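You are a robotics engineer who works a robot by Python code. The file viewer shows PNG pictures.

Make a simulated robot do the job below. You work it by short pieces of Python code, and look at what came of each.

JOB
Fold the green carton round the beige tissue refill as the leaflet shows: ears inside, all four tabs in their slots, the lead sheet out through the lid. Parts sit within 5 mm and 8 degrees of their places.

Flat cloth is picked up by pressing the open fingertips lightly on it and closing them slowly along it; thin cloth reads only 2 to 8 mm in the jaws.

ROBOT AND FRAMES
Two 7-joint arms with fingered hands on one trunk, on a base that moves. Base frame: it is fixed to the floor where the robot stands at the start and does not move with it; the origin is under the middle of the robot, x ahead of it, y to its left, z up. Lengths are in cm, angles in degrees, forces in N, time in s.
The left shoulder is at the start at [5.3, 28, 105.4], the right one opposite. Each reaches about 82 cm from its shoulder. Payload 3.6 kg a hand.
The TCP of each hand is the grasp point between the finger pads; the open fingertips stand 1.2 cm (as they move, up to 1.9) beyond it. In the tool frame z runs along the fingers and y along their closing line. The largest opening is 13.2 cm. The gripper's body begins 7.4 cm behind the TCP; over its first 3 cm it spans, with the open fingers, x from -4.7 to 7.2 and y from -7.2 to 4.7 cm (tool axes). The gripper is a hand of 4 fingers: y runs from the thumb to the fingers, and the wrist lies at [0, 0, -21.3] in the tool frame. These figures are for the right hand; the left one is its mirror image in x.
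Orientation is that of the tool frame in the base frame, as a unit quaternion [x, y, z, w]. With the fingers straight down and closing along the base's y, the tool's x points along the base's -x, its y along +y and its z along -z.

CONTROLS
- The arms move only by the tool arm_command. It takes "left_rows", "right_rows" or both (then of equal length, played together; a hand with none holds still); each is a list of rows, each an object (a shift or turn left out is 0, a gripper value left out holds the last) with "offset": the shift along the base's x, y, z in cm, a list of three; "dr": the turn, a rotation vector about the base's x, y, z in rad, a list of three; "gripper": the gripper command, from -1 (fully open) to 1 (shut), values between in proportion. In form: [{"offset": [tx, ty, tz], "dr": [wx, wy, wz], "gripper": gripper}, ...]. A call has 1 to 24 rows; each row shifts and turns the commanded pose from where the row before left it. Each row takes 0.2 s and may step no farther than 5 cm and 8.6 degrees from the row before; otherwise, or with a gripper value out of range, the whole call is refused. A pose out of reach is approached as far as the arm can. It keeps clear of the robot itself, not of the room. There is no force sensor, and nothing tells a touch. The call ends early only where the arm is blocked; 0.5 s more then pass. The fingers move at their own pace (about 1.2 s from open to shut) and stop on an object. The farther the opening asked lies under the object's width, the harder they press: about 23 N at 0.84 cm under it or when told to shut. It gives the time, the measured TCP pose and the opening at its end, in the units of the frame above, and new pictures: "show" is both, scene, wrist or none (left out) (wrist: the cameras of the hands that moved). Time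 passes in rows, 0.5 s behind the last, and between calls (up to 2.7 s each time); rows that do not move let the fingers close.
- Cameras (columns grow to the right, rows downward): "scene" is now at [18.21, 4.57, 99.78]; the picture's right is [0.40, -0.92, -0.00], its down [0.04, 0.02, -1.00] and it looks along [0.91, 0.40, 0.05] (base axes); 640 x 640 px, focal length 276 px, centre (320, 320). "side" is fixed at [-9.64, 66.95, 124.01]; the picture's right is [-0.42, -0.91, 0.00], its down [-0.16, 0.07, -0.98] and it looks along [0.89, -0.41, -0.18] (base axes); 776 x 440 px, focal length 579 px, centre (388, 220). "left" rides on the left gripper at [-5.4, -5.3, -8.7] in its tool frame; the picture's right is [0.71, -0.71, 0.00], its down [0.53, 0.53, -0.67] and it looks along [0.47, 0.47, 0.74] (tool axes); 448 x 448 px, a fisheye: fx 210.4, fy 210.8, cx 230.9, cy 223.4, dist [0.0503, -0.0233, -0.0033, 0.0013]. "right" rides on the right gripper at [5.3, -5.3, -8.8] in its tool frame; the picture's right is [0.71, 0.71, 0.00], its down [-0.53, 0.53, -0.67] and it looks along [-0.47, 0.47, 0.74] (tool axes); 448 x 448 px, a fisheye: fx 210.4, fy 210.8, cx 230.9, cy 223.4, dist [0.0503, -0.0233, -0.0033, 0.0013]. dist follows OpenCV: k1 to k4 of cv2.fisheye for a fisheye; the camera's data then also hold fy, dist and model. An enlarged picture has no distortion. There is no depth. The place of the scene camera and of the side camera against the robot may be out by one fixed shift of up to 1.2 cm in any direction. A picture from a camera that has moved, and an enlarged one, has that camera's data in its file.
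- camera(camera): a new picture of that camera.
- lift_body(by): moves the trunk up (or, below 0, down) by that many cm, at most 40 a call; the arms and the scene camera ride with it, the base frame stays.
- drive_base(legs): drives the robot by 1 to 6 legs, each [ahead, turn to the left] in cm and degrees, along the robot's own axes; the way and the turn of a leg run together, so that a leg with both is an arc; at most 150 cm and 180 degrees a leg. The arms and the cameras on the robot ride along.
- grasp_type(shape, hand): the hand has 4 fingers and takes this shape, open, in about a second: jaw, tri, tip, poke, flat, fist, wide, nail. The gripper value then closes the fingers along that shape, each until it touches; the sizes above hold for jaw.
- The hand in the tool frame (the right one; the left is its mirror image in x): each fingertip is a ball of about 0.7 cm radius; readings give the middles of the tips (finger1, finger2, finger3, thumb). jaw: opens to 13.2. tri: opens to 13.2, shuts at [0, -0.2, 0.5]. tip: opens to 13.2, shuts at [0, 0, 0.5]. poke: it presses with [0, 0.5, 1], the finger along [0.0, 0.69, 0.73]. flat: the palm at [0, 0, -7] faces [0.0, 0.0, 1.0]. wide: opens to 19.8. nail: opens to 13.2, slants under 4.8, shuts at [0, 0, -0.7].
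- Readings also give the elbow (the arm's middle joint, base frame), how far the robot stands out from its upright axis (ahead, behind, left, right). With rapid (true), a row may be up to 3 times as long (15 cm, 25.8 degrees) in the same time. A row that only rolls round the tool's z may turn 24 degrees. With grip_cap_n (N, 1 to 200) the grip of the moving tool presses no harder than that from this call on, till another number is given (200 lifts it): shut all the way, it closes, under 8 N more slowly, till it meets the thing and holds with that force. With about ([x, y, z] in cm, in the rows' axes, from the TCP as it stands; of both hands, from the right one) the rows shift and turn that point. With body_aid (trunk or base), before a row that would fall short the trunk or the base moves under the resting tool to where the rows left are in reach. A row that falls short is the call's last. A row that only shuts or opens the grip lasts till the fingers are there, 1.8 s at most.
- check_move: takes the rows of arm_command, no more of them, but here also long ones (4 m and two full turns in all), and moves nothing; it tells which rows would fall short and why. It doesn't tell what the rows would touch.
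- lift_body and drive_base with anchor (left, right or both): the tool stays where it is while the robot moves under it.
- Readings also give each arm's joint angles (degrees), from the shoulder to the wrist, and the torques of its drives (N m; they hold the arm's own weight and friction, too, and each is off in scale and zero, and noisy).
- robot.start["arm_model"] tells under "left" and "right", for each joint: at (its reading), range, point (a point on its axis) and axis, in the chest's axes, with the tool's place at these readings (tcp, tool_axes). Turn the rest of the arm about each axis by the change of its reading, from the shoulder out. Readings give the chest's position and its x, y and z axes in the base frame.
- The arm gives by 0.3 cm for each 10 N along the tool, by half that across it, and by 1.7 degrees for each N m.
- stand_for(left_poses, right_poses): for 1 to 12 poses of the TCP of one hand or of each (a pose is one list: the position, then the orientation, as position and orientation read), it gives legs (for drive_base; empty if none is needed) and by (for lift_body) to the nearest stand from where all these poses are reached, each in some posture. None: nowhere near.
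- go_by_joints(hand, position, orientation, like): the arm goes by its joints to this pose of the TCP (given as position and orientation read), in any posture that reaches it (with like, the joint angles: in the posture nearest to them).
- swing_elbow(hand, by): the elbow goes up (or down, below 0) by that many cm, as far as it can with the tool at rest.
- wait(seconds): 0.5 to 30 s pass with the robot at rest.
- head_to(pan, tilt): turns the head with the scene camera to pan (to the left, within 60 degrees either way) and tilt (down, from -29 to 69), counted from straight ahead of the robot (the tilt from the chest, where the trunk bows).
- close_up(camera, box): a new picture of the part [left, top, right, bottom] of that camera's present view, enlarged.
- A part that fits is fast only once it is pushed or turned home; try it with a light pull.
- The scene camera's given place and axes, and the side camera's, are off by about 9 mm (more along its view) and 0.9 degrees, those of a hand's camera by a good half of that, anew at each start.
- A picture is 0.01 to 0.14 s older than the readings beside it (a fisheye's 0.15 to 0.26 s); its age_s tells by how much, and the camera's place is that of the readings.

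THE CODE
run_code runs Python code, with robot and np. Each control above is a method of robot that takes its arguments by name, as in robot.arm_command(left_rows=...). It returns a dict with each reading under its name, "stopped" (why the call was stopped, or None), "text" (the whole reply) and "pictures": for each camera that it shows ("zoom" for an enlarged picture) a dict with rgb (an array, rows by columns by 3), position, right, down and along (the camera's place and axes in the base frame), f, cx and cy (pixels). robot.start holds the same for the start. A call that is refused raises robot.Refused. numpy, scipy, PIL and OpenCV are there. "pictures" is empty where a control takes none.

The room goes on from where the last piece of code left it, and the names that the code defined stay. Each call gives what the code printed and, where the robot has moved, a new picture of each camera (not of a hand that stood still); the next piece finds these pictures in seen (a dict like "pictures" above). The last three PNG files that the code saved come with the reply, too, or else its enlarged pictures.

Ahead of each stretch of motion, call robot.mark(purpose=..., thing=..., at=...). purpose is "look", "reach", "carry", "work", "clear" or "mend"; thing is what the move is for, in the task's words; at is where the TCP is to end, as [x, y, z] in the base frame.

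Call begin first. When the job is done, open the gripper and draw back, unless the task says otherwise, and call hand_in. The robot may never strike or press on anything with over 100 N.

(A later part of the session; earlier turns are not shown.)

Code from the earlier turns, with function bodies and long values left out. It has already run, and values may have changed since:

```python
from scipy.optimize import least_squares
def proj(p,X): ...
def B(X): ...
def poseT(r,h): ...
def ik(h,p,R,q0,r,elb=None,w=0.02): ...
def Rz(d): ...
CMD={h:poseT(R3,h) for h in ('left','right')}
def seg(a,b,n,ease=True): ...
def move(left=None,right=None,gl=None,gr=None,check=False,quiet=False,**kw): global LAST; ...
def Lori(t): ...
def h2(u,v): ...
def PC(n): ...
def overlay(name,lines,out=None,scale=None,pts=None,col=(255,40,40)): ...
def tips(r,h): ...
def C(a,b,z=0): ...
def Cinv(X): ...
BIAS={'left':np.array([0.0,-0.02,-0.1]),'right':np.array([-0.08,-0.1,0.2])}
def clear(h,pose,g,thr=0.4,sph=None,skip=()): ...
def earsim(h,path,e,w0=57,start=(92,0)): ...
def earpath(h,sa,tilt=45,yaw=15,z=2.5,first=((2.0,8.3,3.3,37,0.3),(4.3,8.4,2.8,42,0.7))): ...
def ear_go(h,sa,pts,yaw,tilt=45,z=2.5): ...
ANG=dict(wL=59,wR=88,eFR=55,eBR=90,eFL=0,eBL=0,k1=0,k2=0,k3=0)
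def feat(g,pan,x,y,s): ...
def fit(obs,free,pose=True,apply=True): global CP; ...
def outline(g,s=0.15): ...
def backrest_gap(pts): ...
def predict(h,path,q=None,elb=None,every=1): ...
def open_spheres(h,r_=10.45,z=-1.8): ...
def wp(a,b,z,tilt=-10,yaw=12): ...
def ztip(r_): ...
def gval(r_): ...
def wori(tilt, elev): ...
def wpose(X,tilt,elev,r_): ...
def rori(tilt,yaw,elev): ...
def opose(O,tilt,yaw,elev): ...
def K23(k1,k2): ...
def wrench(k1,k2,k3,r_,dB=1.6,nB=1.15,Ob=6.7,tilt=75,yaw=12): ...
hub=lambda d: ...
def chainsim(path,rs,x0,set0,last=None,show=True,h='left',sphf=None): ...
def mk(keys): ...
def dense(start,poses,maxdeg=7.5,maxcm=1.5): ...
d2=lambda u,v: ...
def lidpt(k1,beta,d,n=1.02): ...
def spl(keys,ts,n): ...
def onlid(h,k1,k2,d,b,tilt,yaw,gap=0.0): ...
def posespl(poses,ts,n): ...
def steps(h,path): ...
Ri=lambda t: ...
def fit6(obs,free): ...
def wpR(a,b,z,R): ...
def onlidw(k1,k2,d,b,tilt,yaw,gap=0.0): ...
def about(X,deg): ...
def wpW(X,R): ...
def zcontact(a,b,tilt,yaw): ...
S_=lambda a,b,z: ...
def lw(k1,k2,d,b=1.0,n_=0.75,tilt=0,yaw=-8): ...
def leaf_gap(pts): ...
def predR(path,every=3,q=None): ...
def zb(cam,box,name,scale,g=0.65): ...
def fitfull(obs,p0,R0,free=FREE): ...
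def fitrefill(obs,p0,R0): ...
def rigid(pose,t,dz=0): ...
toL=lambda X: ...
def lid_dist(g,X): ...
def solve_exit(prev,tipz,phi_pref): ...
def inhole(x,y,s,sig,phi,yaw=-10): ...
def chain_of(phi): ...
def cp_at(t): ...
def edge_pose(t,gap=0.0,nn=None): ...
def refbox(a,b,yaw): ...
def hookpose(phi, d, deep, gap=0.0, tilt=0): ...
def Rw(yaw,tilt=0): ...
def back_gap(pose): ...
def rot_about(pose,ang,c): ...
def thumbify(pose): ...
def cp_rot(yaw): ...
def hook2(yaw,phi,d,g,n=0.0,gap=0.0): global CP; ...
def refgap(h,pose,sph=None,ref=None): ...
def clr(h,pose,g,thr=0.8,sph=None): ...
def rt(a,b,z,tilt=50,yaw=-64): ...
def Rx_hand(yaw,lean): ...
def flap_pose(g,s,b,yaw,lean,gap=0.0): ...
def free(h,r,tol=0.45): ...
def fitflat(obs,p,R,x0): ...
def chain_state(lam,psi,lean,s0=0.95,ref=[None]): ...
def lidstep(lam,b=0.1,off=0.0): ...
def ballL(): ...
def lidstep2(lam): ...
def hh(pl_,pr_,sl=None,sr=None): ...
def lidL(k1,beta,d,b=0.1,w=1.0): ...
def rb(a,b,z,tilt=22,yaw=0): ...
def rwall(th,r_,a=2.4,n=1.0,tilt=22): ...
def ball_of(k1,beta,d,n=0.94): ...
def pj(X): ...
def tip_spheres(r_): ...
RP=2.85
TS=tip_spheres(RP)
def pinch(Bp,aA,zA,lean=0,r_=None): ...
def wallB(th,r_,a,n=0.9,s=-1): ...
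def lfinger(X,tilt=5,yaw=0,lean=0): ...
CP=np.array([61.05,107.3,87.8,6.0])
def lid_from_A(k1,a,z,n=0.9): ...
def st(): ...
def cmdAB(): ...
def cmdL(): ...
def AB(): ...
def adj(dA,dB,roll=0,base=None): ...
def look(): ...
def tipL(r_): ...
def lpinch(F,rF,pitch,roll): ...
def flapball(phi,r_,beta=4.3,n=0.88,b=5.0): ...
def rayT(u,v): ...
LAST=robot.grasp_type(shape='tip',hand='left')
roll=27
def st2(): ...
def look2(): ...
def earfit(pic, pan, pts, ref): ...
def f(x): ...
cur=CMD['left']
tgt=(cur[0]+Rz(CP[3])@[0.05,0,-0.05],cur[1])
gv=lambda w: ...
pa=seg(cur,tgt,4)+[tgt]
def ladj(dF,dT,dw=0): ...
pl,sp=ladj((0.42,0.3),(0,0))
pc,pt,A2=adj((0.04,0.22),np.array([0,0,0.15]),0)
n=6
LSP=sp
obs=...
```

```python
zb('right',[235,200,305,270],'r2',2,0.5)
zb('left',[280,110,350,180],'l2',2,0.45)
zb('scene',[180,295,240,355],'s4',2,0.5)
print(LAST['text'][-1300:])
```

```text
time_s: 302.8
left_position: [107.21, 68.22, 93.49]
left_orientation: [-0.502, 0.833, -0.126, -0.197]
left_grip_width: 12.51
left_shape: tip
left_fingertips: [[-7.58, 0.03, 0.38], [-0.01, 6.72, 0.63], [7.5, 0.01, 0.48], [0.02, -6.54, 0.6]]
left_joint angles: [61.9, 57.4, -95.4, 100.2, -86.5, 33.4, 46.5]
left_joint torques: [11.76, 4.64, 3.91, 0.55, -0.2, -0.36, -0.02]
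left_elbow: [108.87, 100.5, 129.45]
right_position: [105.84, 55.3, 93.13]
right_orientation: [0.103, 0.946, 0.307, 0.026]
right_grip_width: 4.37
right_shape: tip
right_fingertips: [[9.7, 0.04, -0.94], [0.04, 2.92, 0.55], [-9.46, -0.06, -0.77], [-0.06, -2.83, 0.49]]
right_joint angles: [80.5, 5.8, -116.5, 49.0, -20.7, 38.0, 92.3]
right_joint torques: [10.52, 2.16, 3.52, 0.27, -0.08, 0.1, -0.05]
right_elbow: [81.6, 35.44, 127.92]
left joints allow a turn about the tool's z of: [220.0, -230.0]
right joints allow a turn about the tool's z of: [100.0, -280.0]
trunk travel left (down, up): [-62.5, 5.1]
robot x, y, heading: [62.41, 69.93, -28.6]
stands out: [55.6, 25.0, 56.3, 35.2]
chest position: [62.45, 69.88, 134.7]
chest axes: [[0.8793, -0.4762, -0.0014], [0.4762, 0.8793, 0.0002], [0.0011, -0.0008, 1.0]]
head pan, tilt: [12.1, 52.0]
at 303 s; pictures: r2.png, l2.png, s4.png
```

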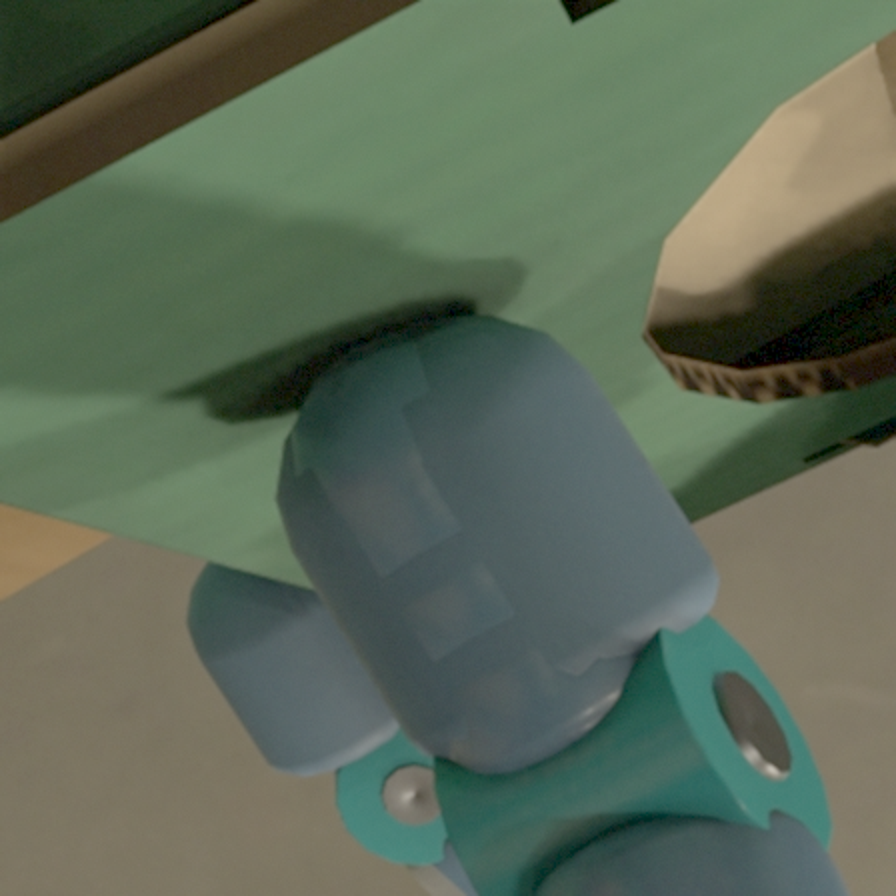

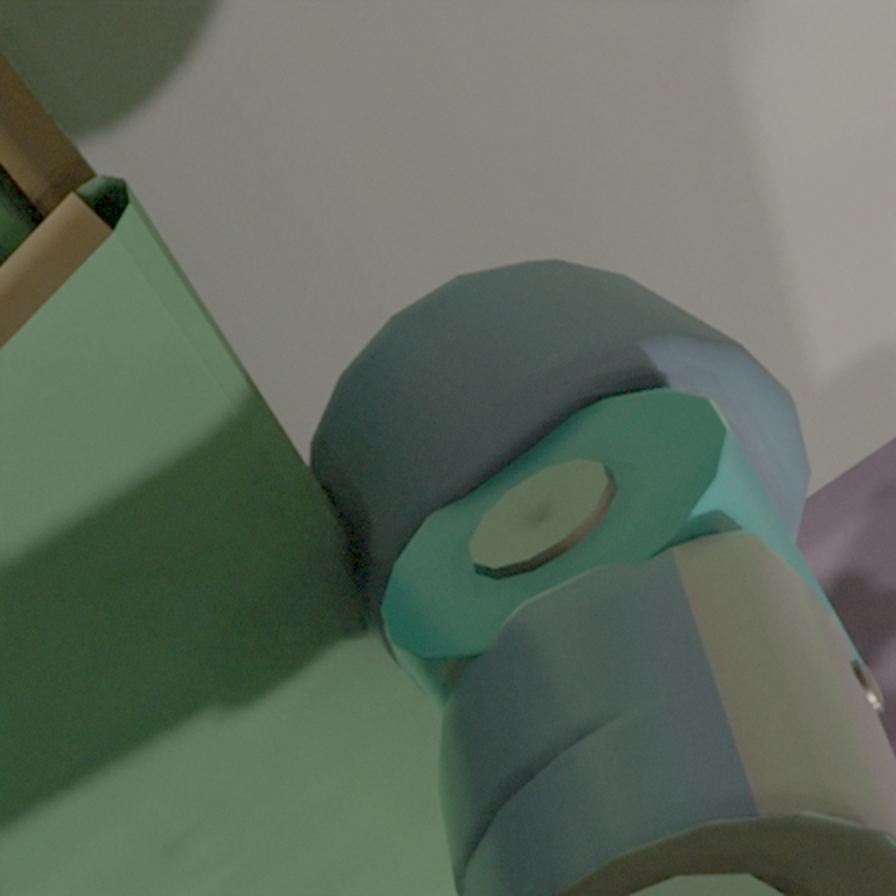

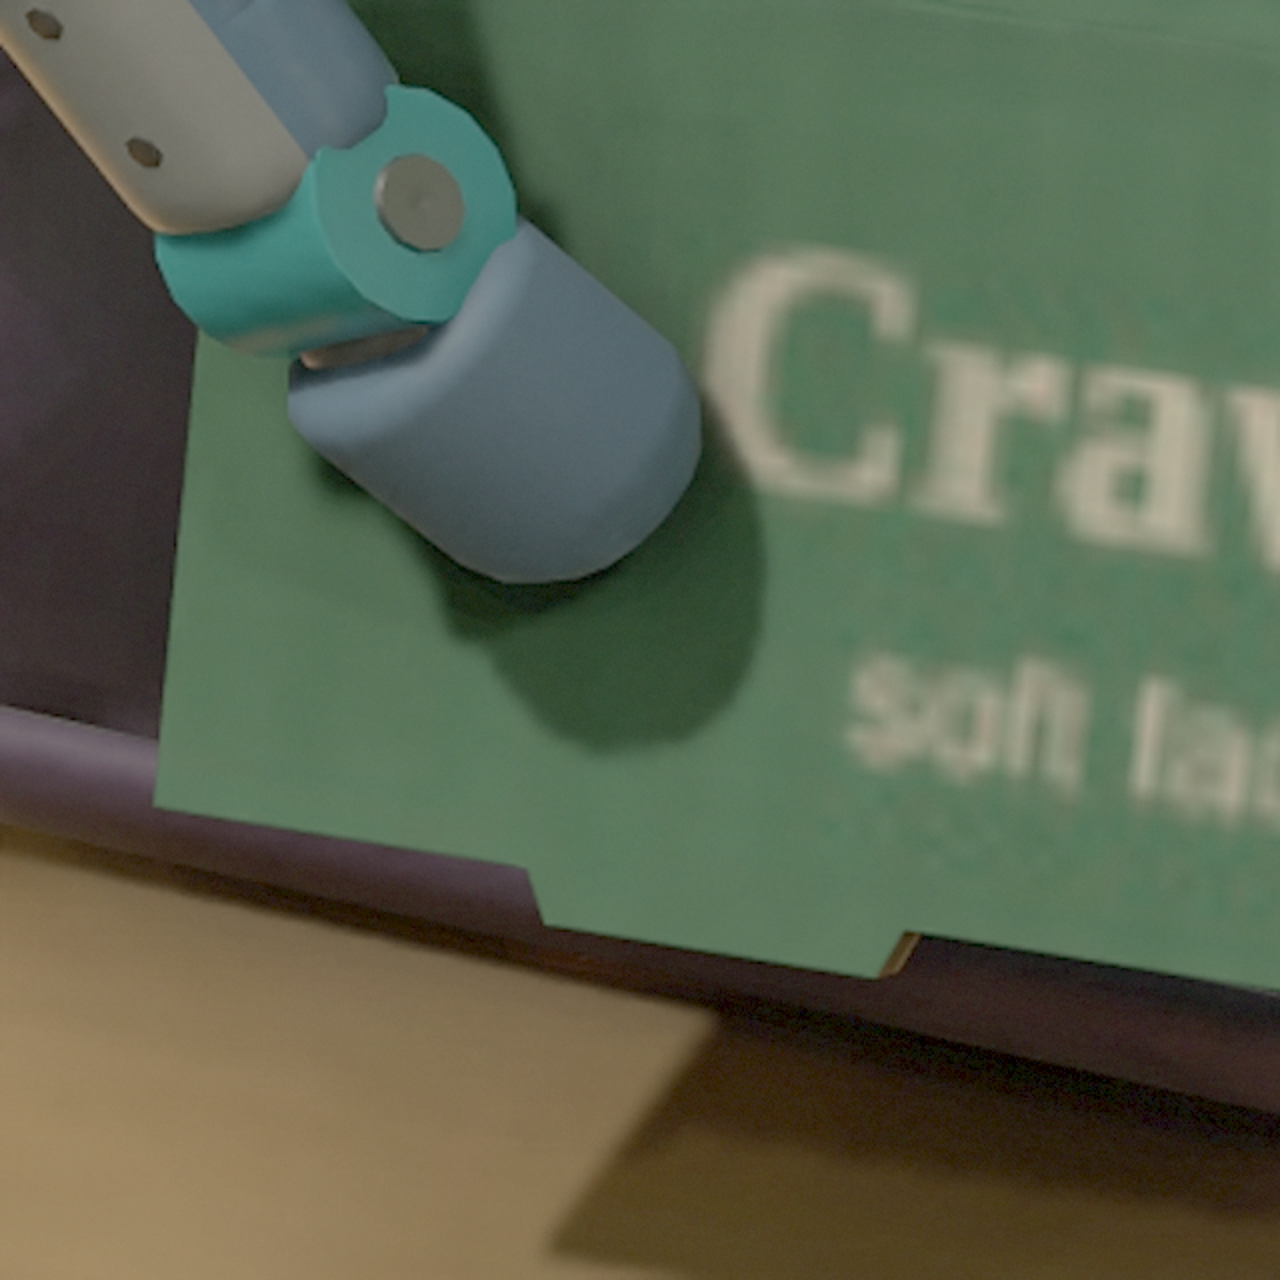

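```python
cur=CMD['right']; A0,B0=cmdAB(); print(A0,B0,AB())
def rpose(A,da=0.0,dz=3.7,lean=0):
    db=np.sqrt((2*RP)**2-da*da-dz*dz); return pinch([A[0]+da,A[1]-db,A[2]-dz],A[0],A[2],lean)[0]
def Az(a,beta,n=1.0): return 5.38+(5.18-a)*np.tan(np.radians(beta))+n/np.cos(np.radians(beta))
lt=poseT(LAST,'left'); ltrue=(lt[0]-BIAS['left'],lt[1])
keys=[cur,rpose([2.3,-5.6,Az(2.3,7.7)],1.0,3.5,1),rpose([0.2,-6.3,Az(0.2,7.5)],0.6,3.6,0),rpose([-3.8,-6.5,Az(-3.8,6.2)],0.2,3.7,0)]
pr=posespl(keys,[0,3,6,12],12)
for i,p_ in enumerate(pr):
    tp=[Cinv(p_[0]+BIAS['right']+p_[1]@np.array(t)).round(2) for t in ([0,RP,0.5],[0,-RP,0.5],[9.6,0,-0.9],[-9.6,0,-0.9])]
    print(i,tp,clr('right',p_,ANG,0.6,TS),hh(ltrue,p_,tipL(6.7),TS))
print(steps('right',pr)); predR(pr)
```

```text
[ 3.08 -4.23  6.45] [ 4.28 -8.71  3.13] (array([ 3.07, -4.25,  6.6 ]), array([ 4.36, -8.76,  3.27]))
0 [array([ 2.95, -4.77,  6.57]), array([ 4.09, -9.2 ,  3.18]), array([ -5.51, -10.29,   6.15]), array([13.02, -5.27,  5.85])] {'f2-lid': 0.12} 3.3
1 [array([ 2.66, -5.23,  6.68]), array([ 3.74, -9.63,  3.23]), array([ -5.87, -10.64,   6.21]), array([12.72, -5.86,  5.92])] {'f2-lid': 0.21} 3.3
2 [array([ 2.3 , -5.6 ,  6.78]), array([ 3.3 , -9.99,  3.28]), array([ -6.32, -10.86,   6.27]), array([12.35, -6.39,  6.  ])] {'f2-lid': 0.28} 3.3
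3 [array([ 1.74, -5.91,  6.88]), array([  2.62, -10.29,   3.34]), array([ -7.03, -10.91,   6.29]), array([11.77, -6.98,  6.11])] {'f2-lid': 0.33} 3.1
4 [array([ 0.97, -6.16,  6.97]), array([  1.69, -10.54,   3.39]), array([ -7.99, -10.81,   6.3 ]), array([10.95, -7.61,  6.24])] {'f2-lid': 0.36} 2.9
5 [array([ 0.2 , -6.3 ,  7.04]), array([  0.8 , -10.68,   3.44]), array([ -8.89, -10.67,   6.33]), array([10.13, -8.06,  6.33])] {'f2-lid': 0.37} 2.7
6 [array([-0.48, -6.37,  7.11]), array([  0.02, -10.74,   3.49]), array([ -9.66, -10.54,   6.37]), array([ 9.41, -8.34,  6.39])] {'f2-lid': 0.38} 2.6
7 [array([-1.16, -6.43,  7.17]), array([ -0.74, -10.79,   3.53]), array([-10.42, -10.42,   6.41]), array([ 8.69, -8.59,  6.44])] {'f2-lid': 0.39} 2.6
8 [array([-1.83, -6.48,  7.23]), array([ -1.48, -10.83,   3.57]), array([-11.16, -10.29,   6.46]), array([ 7.98, -8.81,  6.49])] {'f2-lid': 0.39} 2.7
9 [array([-2.49, -6.51,  7.28]), array([ -2.21, -10.85,   3.6 ]), array([-11.88, -10.18,   6.5 ]), array([ 7.28, -8.98,  6.53])] {'f2-lid': 0.39} 2.9
10 [array([-3.15, -6.52,  7.33]), array([ -2.92, -10.85,   3.63]), array([-12.57, -10.09,   6.54]), array([ 6.6 , -9.09,  6.56])] {'f2-lid': 0.38} 3.1
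11 [array([-3.8 , -6.5 ,  7.36]), array([ -3.6 , -10.83,   3.66]), array([-13.25, -10.02,   6.58]), array([ 5.93, -9.13,  6.58])] {'f2-lid': 0.36, 'fx--lid': 0.43} 3.4
[0.9 2.3]
0 [  80.    6. -116.   50.  -21.   37.   92.] elbow [ 53.07  70.96 127.6 ] err 0.0 leaf 15.4
3 [  81.   12. -116.   61.  -20.   29.   93.] elbow [ 53.88  68.25 128.73] err 0.0 leaf 14.0
6 [  82.   16. -119.   74.  -19.   16.   97.] elbow [ 54.42  66.52 130.27] err 0.0 leaf 14.2
9 [  84.   17. -120.   82.  -18.    8.   99.] elbow [ 54.61  65.92 131.07] err 0.0 leaf 15.0
11 [  84.   17. -121.   86.  -18.    4.  100.] elbow [ 54.68  65.85 131.43] err 0.0 leaf 15.5
at 303 s; pictures: none, as the robot has not moved
```

```python
q0=np.array(LAST['right_joint angles'])
gc=dict(ANG); gc.update(k2=90,k3=90,eFL=88,eFR=88)
for da,dz,ln in [(0.2,3.7,6),(0.2,3.7,-6),(-0.6,3.7,6),(-0.6,3.7,10),(-1.0,3.7,10),(-0.6,4.1,8),(-1.0,3.3,10)]:
    p_=rpose([-3.8,-6.5,7.36],da,dz,ln); p2=rpose([-3.8,-6.5,6.1],da,dz,ln)
    q,e,ea,pts=ik('right',p_[0],p_[1],q0,LAST)
    tp=[Cinv(p2[0]+BIAS['right']+p2[1]@np.array(t)).round(1) for t in ([9.6,0,-0.9],[-9.6,0,-0.9])]
    print(da,dz,ln,q.round(0),round(leaf_gap(pts),1),tp,clr('right',p2,gc,0.9,TS),hh(ltrue,p_,tipL(6.7),TS))
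```

```text
0.2 3.7 6 [  83.   17. -119.   80.  -17.   15.   98.] 14.6 [array([-13. , -10.7,   6.1]), array([ 6. , -8.5,  4.5])] {'f2-wR': 0.6, 'fx--wR': 0.28, 'f2-eFR': 0.81, 'fx--eBR': 0.31, 'fx--back': 0.04, 'f2-lid': -0.18, 'fx--lid': -0.32, 'f2-flap': 0.63} 3.3
0.2 3.7 -6 [  86.   17. -123.   91.  -13.   -7.   97.] 16.6 [array([-13.4,  -9.4,   4.5]), array([ 5.8, -9.8,  6.1])] {'f2-wR': 0.6, 'f2-eFR': 0.8, 'f2-lid': -0.18, 'fx--lid': 0.57, 'f2-flap': 0.62} 3.5
-0.6 3.7 6 [  84.   18. -122.   87.  -12.    1.  102.] 15.7 [array([-13.6,  -8.9,   6.1]), array([  5.5, -10.2,   4.5])] {'f2-wR': 0.6, 'f2-eFR': 0.81, 'f2-lid': -0.18, 'f2-flap': 0.64} 3.4
-0.6 3.7 10 [  83.   18. -120.   84.  -13.    9.  102.] 14.9 [array([-13.5,  -9.3,   6.6]), array([ 5.5, -9.8,  4. ])] {'f2-wR': 0.6, 'f2-eFR': 0.82, 'f2-lid': -0.18, 'f2-flap': 0.64} 3.3
-1.0 3.7 10 [  84.   18. -121.   87.  -10.    2.  104.] 15.5 [array([-13.7,  -8.4,   6.6]), array([  5.2, -10.7,   4. ])] {'f2-wR': 0.6, 'f2-eFR': 0.82, 'f2-lid': -0.18, 'f2-flap': 0.65} 3.3
-0.6 4.1 8 [  77.   21. -115.   85.  -16.    5.   97.] 13.7 [array([-13.6,  -9. ,   5.9]), array([  5.5, -10. ,   4.1])] {'f2-wR': 0.59, 'f2-eFR': 0.82, 'f2-lid': -0.17, 'f2-flap': 0.65} 3.5
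-1.0 3.3 10 [  90.   14. -126.   87.   -7.    4.  108.] 17.3 [array([-13.7,  -8.5,   6.9]), array([  5.2, -10.7,   4.2])] {'f2-wR': 0.6, 'f2-eFR': 0.82, 'f2-lid': -0.18, 'f2-flap': 0.65} 3.2
at 303 s; pictures: none, as the robot has not moved
```

```python
keys=[cur,rpose([2.4,-5.5,Az(2.4,7.6)],1.1,3.5,2),rpose([0.6,-6.25,Az(0.6,7.3)],1.1,3.6,2),rpose([-2.0,-6.35,Az(-2.0,6.2)],1.1,3.7,2)]
pr=posespl(keys,[0,3,6,10],10)
for i,p_ in enumerate(pr):
    tp=[Cinv(p_[0]+BIAS['right']+p_[1]@np.array(t)).round(2) for t in ([0,RP,0.5],[0,-RP,0.5],[9.6,0,-0.9],[-9.6,0,-0.9])]
    print(i,tp,clr('right',p_,ANG,0.6,TS),hh(ltrue,p_,tipL(6.7),TS))
print(steps('right',pr)); predR(pr)
for ln in (2,-2):
    p2=rpose([-2.0,-6.35,6.2],1.1,3.7,ln); print(clr('right',p2,gc,0.9,TS)); predR([p2])
```

```text
0 [array([ 2.96, -4.71,  6.56]), array([ 4.11, -9.15,  3.18]), array([ -5.47, -10.28,   6.19]), array([13.03, -5.18,  5.8 ])] {'f2-lid': 0.12} 3.3
1 [array([ 2.72, -5.14,  6.67]), array([ 3.83, -9.54,  3.22]), array([ -5.73, -10.69,   6.3 ]), array([12.78, -5.6 ,  5.81])] {'f2-lid': 0.2} 3.3
2 [array([ 2.4 , -5.5 ,  6.76]), array([ 3.5 , -9.86,  3.26]), array([ -6.05, -11.05,   6.38]), array([12.46, -5.96,  5.85])] {'f2-lid': 0.27} 3.3
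3 [array([ 1.92, -5.82,  6.84]), array([  3.02, -10.16,   3.3 ]), array([ -6.52, -11.38,   6.43]), array([11.98, -6.26,  5.9 ])] {'f2-lid': 0.31} 3.2
4 [array([ 1.27, -6.1 ,  6.91]), array([  2.37, -10.4 ,   3.34]), array([ -7.16, -11.66,   6.48]), array([11.33, -6.51,  5.95])] {'f2-lid': 0.33} 3.0
5 [array([ 0.6 , -6.25,  6.97]), array([  1.7 , -10.53,   3.37]), array([ -7.82, -11.83,   6.52]), array([10.66, -6.64,  6.  ])] {'f2-lid': 0.34} 2.8
6 [array([-0.03, -6.3 ,  7.03]), array([  1.07, -10.56,   3.4 ]), array([ -8.44, -11.89,   6.55]), array([10.03, -6.68,  6.04])] {'f2-lid': 0.34} 2.7
7 [array([-0.67, -6.34,  7.08]), array([  0.43, -10.58,   3.43]), array([ -9.08, -11.94,   6.59]), array([ 9.39, -6.69,  6.07])] {'f2-lid': 0.34} 2.6
8 [array([-1.33, -6.36,  7.13]), array([ -0.23, -10.57,   3.45]), array([ -9.73, -11.96,   6.61]), array([ 8.73, -6.69,  6.1 ])] {'f2-lid': 0.33} 2.5
9 [array([-2.  , -6.35,  7.17]), array([ -0.9 , -10.54,   3.47]), array([-10.4 , -11.96,   6.64]), array([ 8.05, -6.67,  6.13])] {'f2-lid': 0.31} 2.6
[0.7 1. ]
0 [  80.    6. -116.   49.  -21.   38.   91.] elbow [ 52.99  71.13 127.47] err 0.0 leaf 15.4
3 [  79.   10. -115.   55.  -20.   36.   90.] elbow [ 53.52  69.14 127.87] err 0.0 leaf 14.1
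6 [  80.   13. -115.   63.  -21.   31.   90.] elbow [ 53.92  67.61 128.55] err 0.0 leaf 13.7
9 [  80.   15. -116.   69.  -21.   27.   90.] elbow [ 54.12  66.7  128.99] err 0.0 leaf 13.8
{'f2-wR': 0.78, 'f2-tabR': 0.78, 'f2-lid': -0.07}
0 [  79.   14. -115.   67.  -21.   28.   90.] elbow [ 53.87  66.87 128.06] err 0.0 leaf 13.5
{'f2-wR': 0.78, 'f2-tabR': 0.78, 'f2-lid': -0.07}
0 [  79.   16. -116.   72.  -22.   20.   91.] elbow [ 54.06  66.18 128.58] err 0.0 leaf 13.6
at 303 s; pictures: none, as the robot has not moved
```

```python
robot.mark(purpose='mend',thing='lid of the carton (finger further forward, to limit its rise)',at=list(B(pr[-1][0])))
r=move(None,pr); st2(); look2(); zb('right',[200,130,360,290],'r1',2,0.5)
```

```text
t 305.8 stopped None chest z 134.69
left [ 58.77 112.69  93.51] err [-0.26 -0.15  0.08] [ 0.06  0.02 -0.12] w 12.5 elbow [ 44.03 141.47 129.45] j [62.0, 57.4, -95.4, 100.2, -86.6, 33.3, 46.6]
right [59.06 98.74 93.44] err [ 0.16 -0.05  0.14] [-0.14  0.18  0.15] w 4.26 elbow [ 54.13  66.58 129.6 ] j [80.5, 15.2, -115.5, 69.2, -20.8, 27.6, 90.6]
A [-1.89 -6.24  7.06] B [ -0.73 -10.46   3.43] | F [-7.49  5.02  5.07] TH [5.66 4.87 5.28] in [-0.99 -1.64  8.68] out [-0.88 11.85  1.94]
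[[9.7, 0.04, -0.94], [-0.01, 2.85, 0.56], [-9.46, -0.06, -0.77], [-0.06, -2.83, 0.49]] [[-7.58, 0.03, 0.38], [-0.02, 6.58, 0.61], [7.5, 0.01, 0.48], [0.1, -6.57, 0.63]]
at 306 s; pictures: scene, right, side, s1.png, l1.png, r1.png
```

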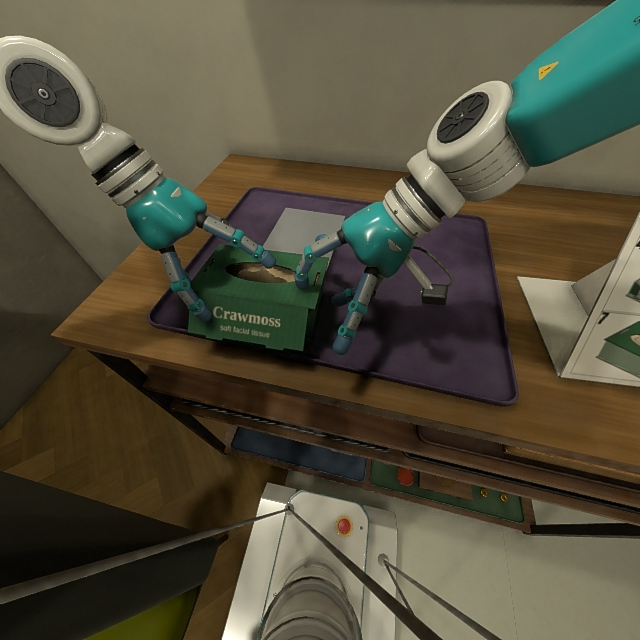

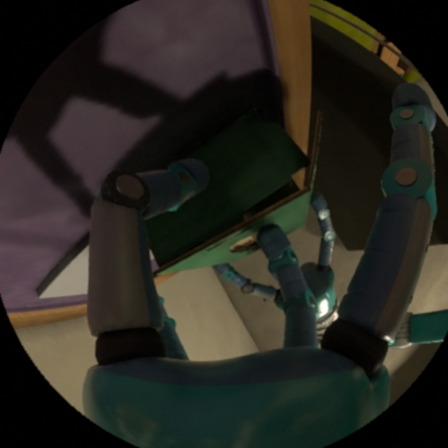

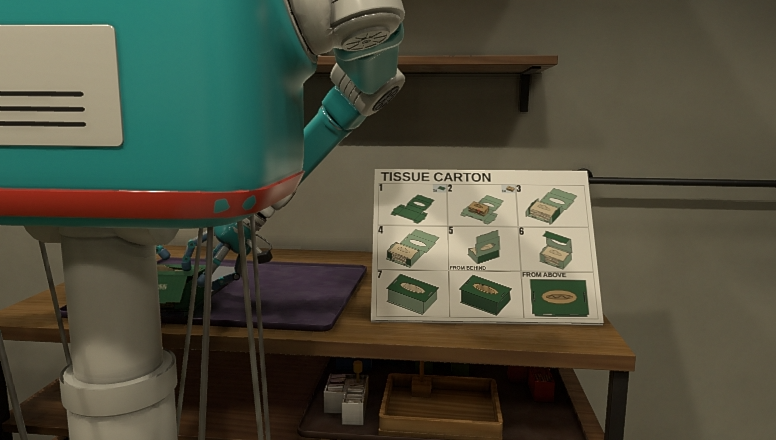

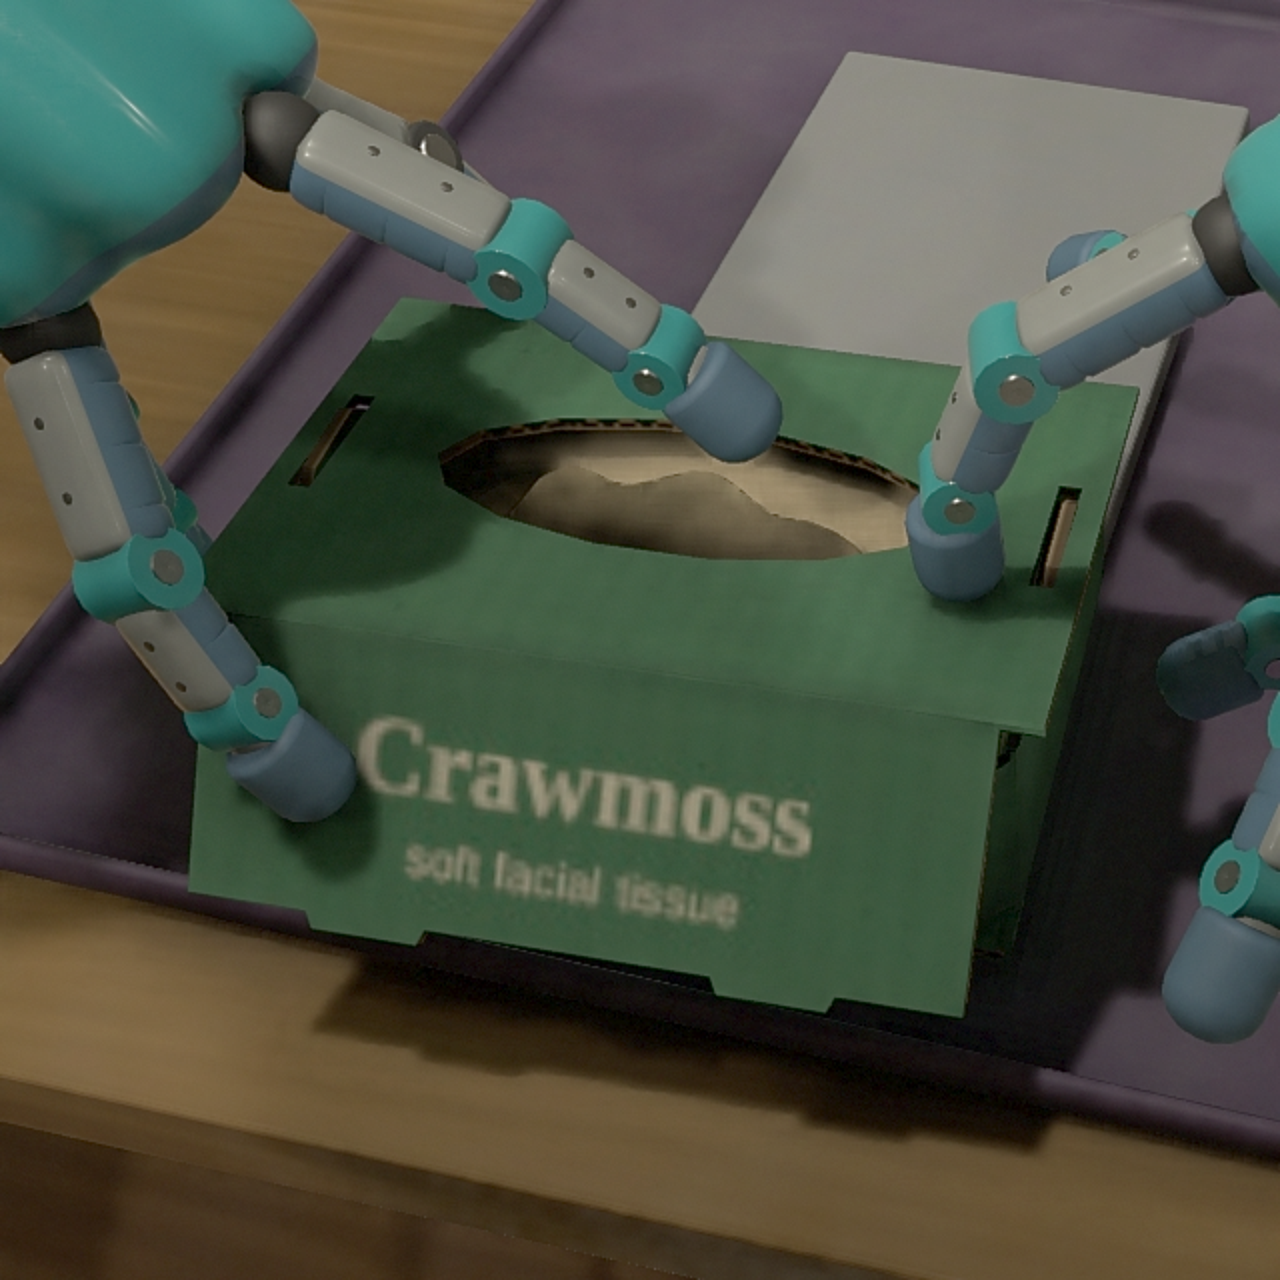

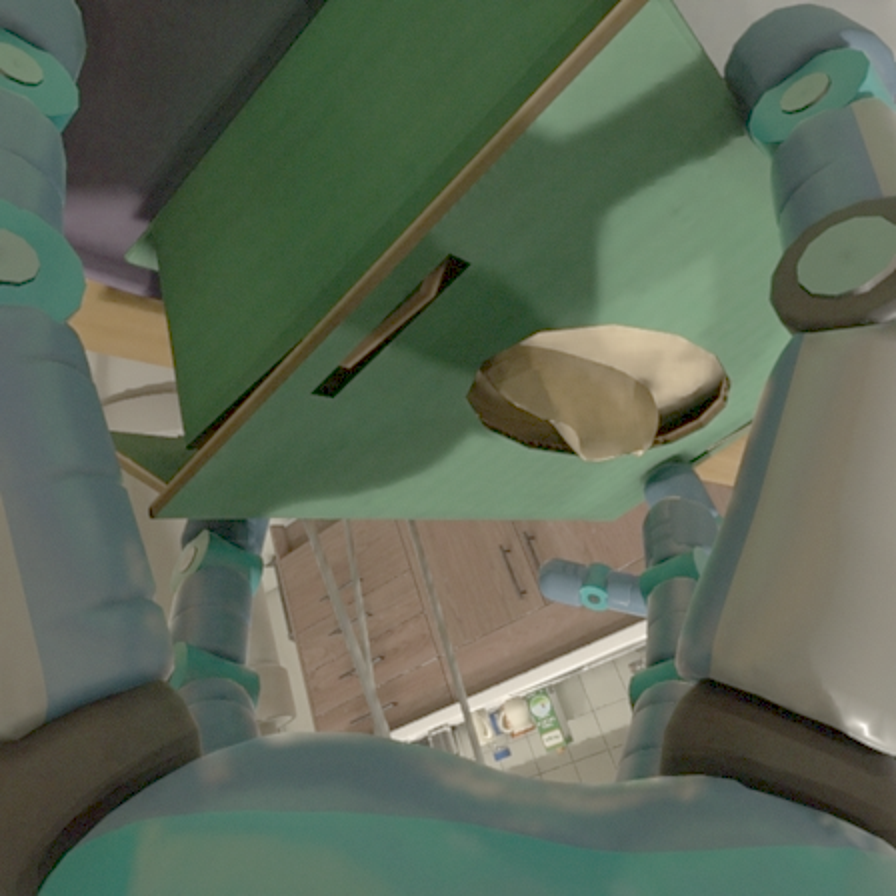

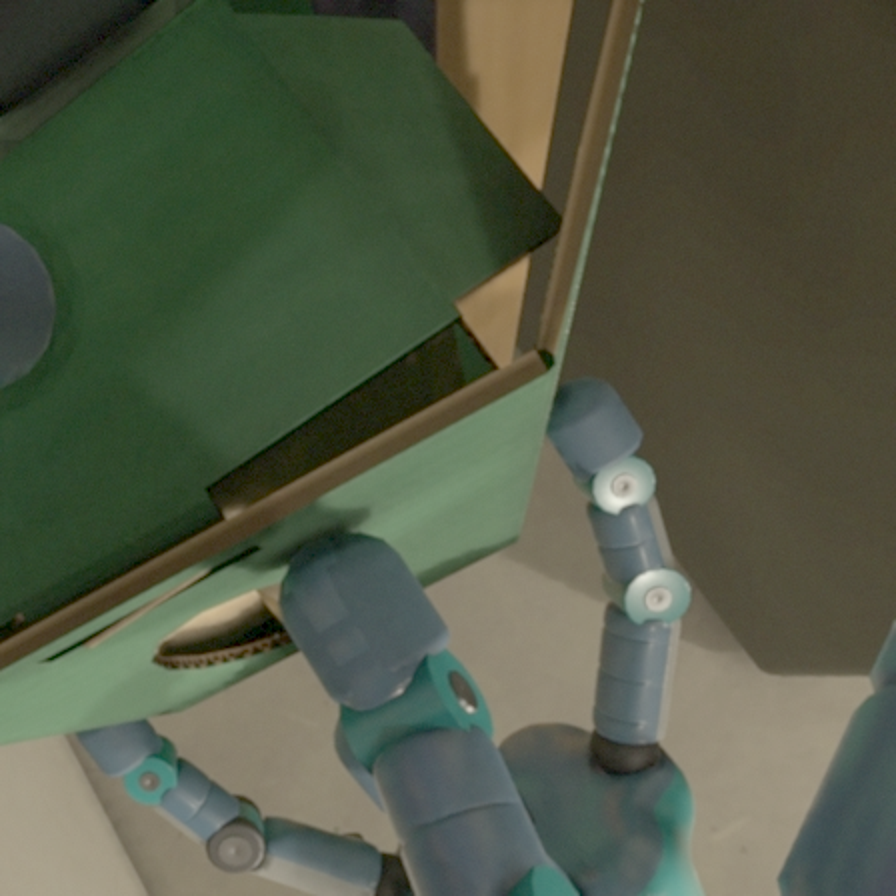

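```python
def bp():
    be=180-ANG['k1']-ANG['k2']; print('beta',round(be,1),'phi',round(ANG['k3']-be,1)); return be
obs=[('s1','lid',10.47,-8.42,-0.15,1044,730),('s1','lid',-0.05,-8.42,-0.15,1138,387),('s1','lid',-0.05,8.42,-0.15,400,298),
('s1','flap',5.39,-7.62,-0.15,966,1018),('s1','flap',5.39,7.62,-0.15,188,890),('s1','flap',5.39,2.7,-0.15,426,932),('s1','flap',5.39,-2.7,-0.15,710,977),
('s1','base',-5.91,-7.72,-0.15,1013,955),('s1','lid',6.76,7.84,-0.15,289,484),('s1','lid',3.75,7.84,-0.15,355,395),('s1','lid',6.76,-7.84,-0.15,1053,587),('s1','lid',3.75,-7.84,-0.15,1081,488)]
fit(obs,['k1','k2','k3']); bp(); st2()
def rfit(pic,pts,free):
    pc=PC(pic)
    def f(x):
        g=dict(ANG); g.update(zip(free,x[3:]))
        return np.r_[np.concatenate([proj(pc,B(C(*(feat(g,pn,a,b,s)+x[:3]))))-h2(u,v) for pn,a,b,s,u,v in pts]),x[:3]*2]
    s=least_squares(f,np.r_[0,0,0,[ANG[k] for k in free]]); g=dict(ANG); g.update(zip(free,s.x[3:])); be=180-g['k1']-g['k2']
    print('off',s.x[:3].round(2),dict(zip(free,s.x[3:].round(1))),'beta',round(be,1),'phi',round(g['k3']-be,1),np.hypot(*s.fun[:-3].reshape(-1,2).T).round(1)); return g,s.x[:3]
g,off=rfit('r1',[('wR',-4.86,5.38,-0.15,459,319),('wR',-1.43,5.38,-0.15,206,489),('eFR',3.0,0.58,-0.15,401,19),('eFR',3.0,4.5,-0.15,561,222),('eFR',0,0.33,-0.15,232,13),('lid',10.47,-8.42,-0.15,550,370),('lid',10.47,8.42,-0.15,519,541),('lid',6.76,-7.84,-0.15,254,546),('lid',3.75,-7.84,-0.15,45,659)],['k2','eFR'])
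overlay('r1',[[np.array(x)+Rz(CP[3])@off for x in l] for l in outline(g,-0.15)],out='a',scale=2,pts=[(t,0.75) for t in tips(LAST,'left')[1::2]]+[(tips(LAST,'right')[1],0.75)])
```

```text
pose [ 59.89 107.5   87.8    2.68] {'k1': 89.3, 'k2': 85.8, 'k3': 47.4} res [2.  0.4 2.4 1.6 1.6 2.  2.8 1.5 1.8 2.7 0.3 1.6]
beta 5.0 phi 42.4
A [-1.88 -6.27  7.06] B [ -0.74 -10.48   3.43] | F [-7.46  5.01  5.07] TH [5.69 4.82 5.28] in [-0.97 -1.67  8.68] out [-0.82 11.82  1.94]
[[9.7, 0.04, -0.94], [-0.01, 2.85, 0.56], [-9.46, -0.06, -0.77], [-0.06, -2.83, 0.49]] [[-7.58, 0.03, 0.38], [-0.02, 6.58, 0.61], [7.5, 0.01, 0.48], [0.1, -6.57, 0.63]]
off [0.04 0.16 0.18] {'k2': np.float64(85.4), 'eFR': np.float64(47.0)} beta 5.3 phi 42.1 [0.8 2.9 1.4 3.3 2.9 3.1 1.3 3.  3.4]
at 306 s; pictures: a.png
```

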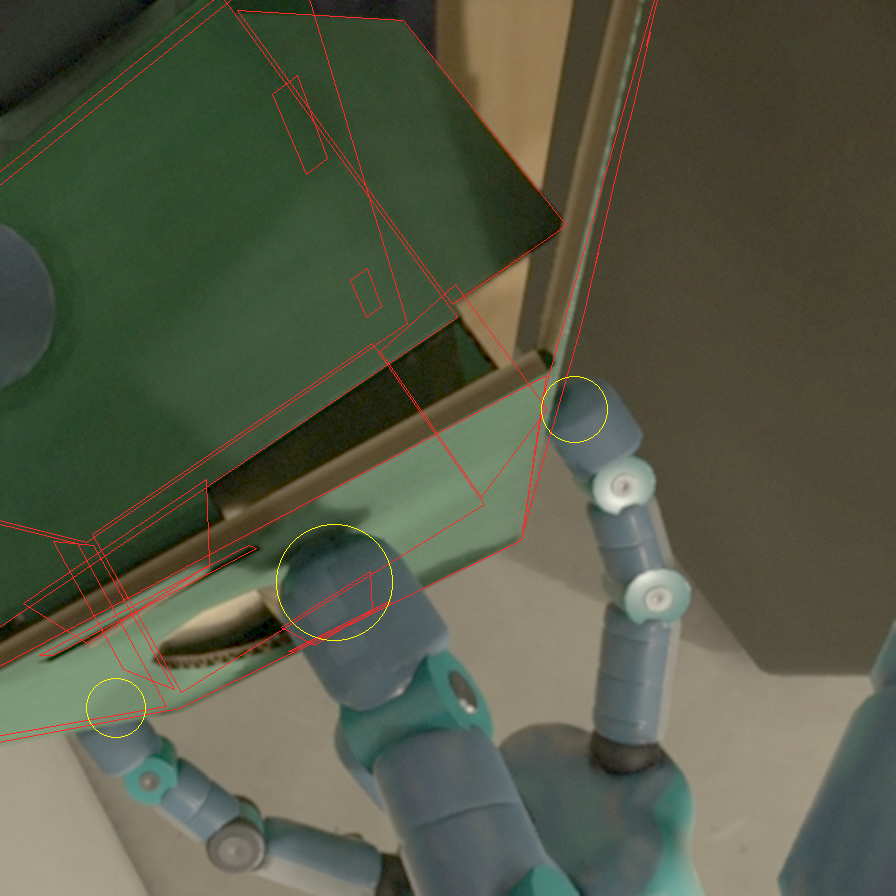

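```python
ANG.update(eFL=47,eFR=47)
def lp2(F,Tt,rl,b=4.9):
    sp=np.hypot(Tt[0]-F[0],Tt[1]-F[1]); pit=np.degrees(np.arctan2(Tt[1]-F[1],Tt[0]-F[0])); return lpinch([F[0],b,F[1]],sp/2,pit,rl),sp
cur=CMD['left']; roll=33
tgt,sp=lp2((-8.72,4.22),(5.83,5.42),roll); print(sp)
pa=[cur,cur]+seg(cur,tgt,7)
S=tipL(7.3); rt=poseT(LAST,'right'); rtrue=(rt[0]-BIAS['right'],rt[1])
print([hh(p_,rtrue,S,TS) for p_ in pa[::2]],[Cinv(tgt[0]+BIAS['left']+tgt[1]@np.array(t)).round(1) for t in ([9.65,0,-1],[-9.65,0,-1],[7.5,0,0.5],[-7.5,0,0.5])]); predict('left',pa,every=8)
pe,spe=lp2((-5.8,2.65),(5.85,5.4),roll); print(spe,[Cinv(pe[0]+BIAS['left']+pe[1]@np.array(t)).round(1) for t in ([9.65,0,-1],[-9.65,0,-1],[7.5,0,0.5],[-7.5,0,0.5])],hh(pe,rtrue,tipL(6),TS),hh(pe,rtrue,open_spheres('left',7.3,0.5),TS)); predict('left',[pe])
```

```text
14.599400672630367
[2.5, 2.6, 2.7, 2.9, 3.1] [array([-2. , -2.4, 11.3]), array([-1.1, 13.8,  0.8]), array([-1.8, -1.4,  8.9]), array([-1.1, 11.2,  0.7])]
0 [ 62.  57. -95.  99. -86.  33.  46.] elbow [ 44.03 141.16 129.24] err 0.0 gap 17.2
8 [ 57.  60. -93. 101. -85.  26.  39.] elbow [ 42.07 142.64 128.06] err 0.0 gap 16.2
11.9701712602619 [array([-1.5, -2.4, 10.4]), array([ 0.9, 13.8,  0.1]), array([-0.9, -1.4,  8. ]), array([ 1. , 11.2,  0. ])] 2.7 3.3
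0 [  54.   60.  -93.  102. -102.   20.   49.] elbow [ 41.51 142.8  127.14] err 0.0 gap 15.6
at 306 s; pictures: none, as the robot has not moved
```

```python
robot.mark(purpose='mend',thing='front flap of the carton (take it lower for leverage)',at=list(B(tgt[0])))
r=move(pa,None,gl=[-1]); LSP=14.6; st2()
def look3():
    zb('scene',[160,235,350,355],'s1',2,0.65); zb('left',[120,130,340,350],'l1',2,0.45); zb('right',[200,100,370,270],'r1',2,0.5)
look3()
```

```text
t 308.7 stopped None chest z 134.63
left [ 58.15 112.61  93.1 ] err [-0.1  -0.19  0.18] [ 0.12 -0.04 -0.05] w 13.2 elbow [ 42.26 142.94 128.43] j [57.2, 60.1, -93.6, 102.0, -86.3, 26.1, 40.9]
right [59.08 98.76 93.44] err [ 0.18 -0.03  0.14] [-0.02  0.16  0.  ] w 4.32 elbow [ 54.13  66.58 129.6 ] j [80.5, 15.2, -115.5, 69.2, -20.8, 27.7, 90.5]
A [-1.86 -6.24  7.21] B [ -0.73 -10.46   3.43] | F [-8.54  4.88  4.25] TH [5.69 4.87 5.35] in [-1.82 -1.37  8.96] out [-1.15 11.34  0.88]
[[9.7, 0.04, -0.94], [-0.02, 2.95, 0.46], [-9.46, -0.06, -0.77], [-0.06, -2.83, 0.49]] [[-7.58, 0.03, 0.38], [0.01, 7.1, 0.56], [7.5, 0.01, 0.48], [-0.04, -7.17, 0.62]]
at 309 s; pictures: scene, left, side, s1.png, l1.png, r1.png
```

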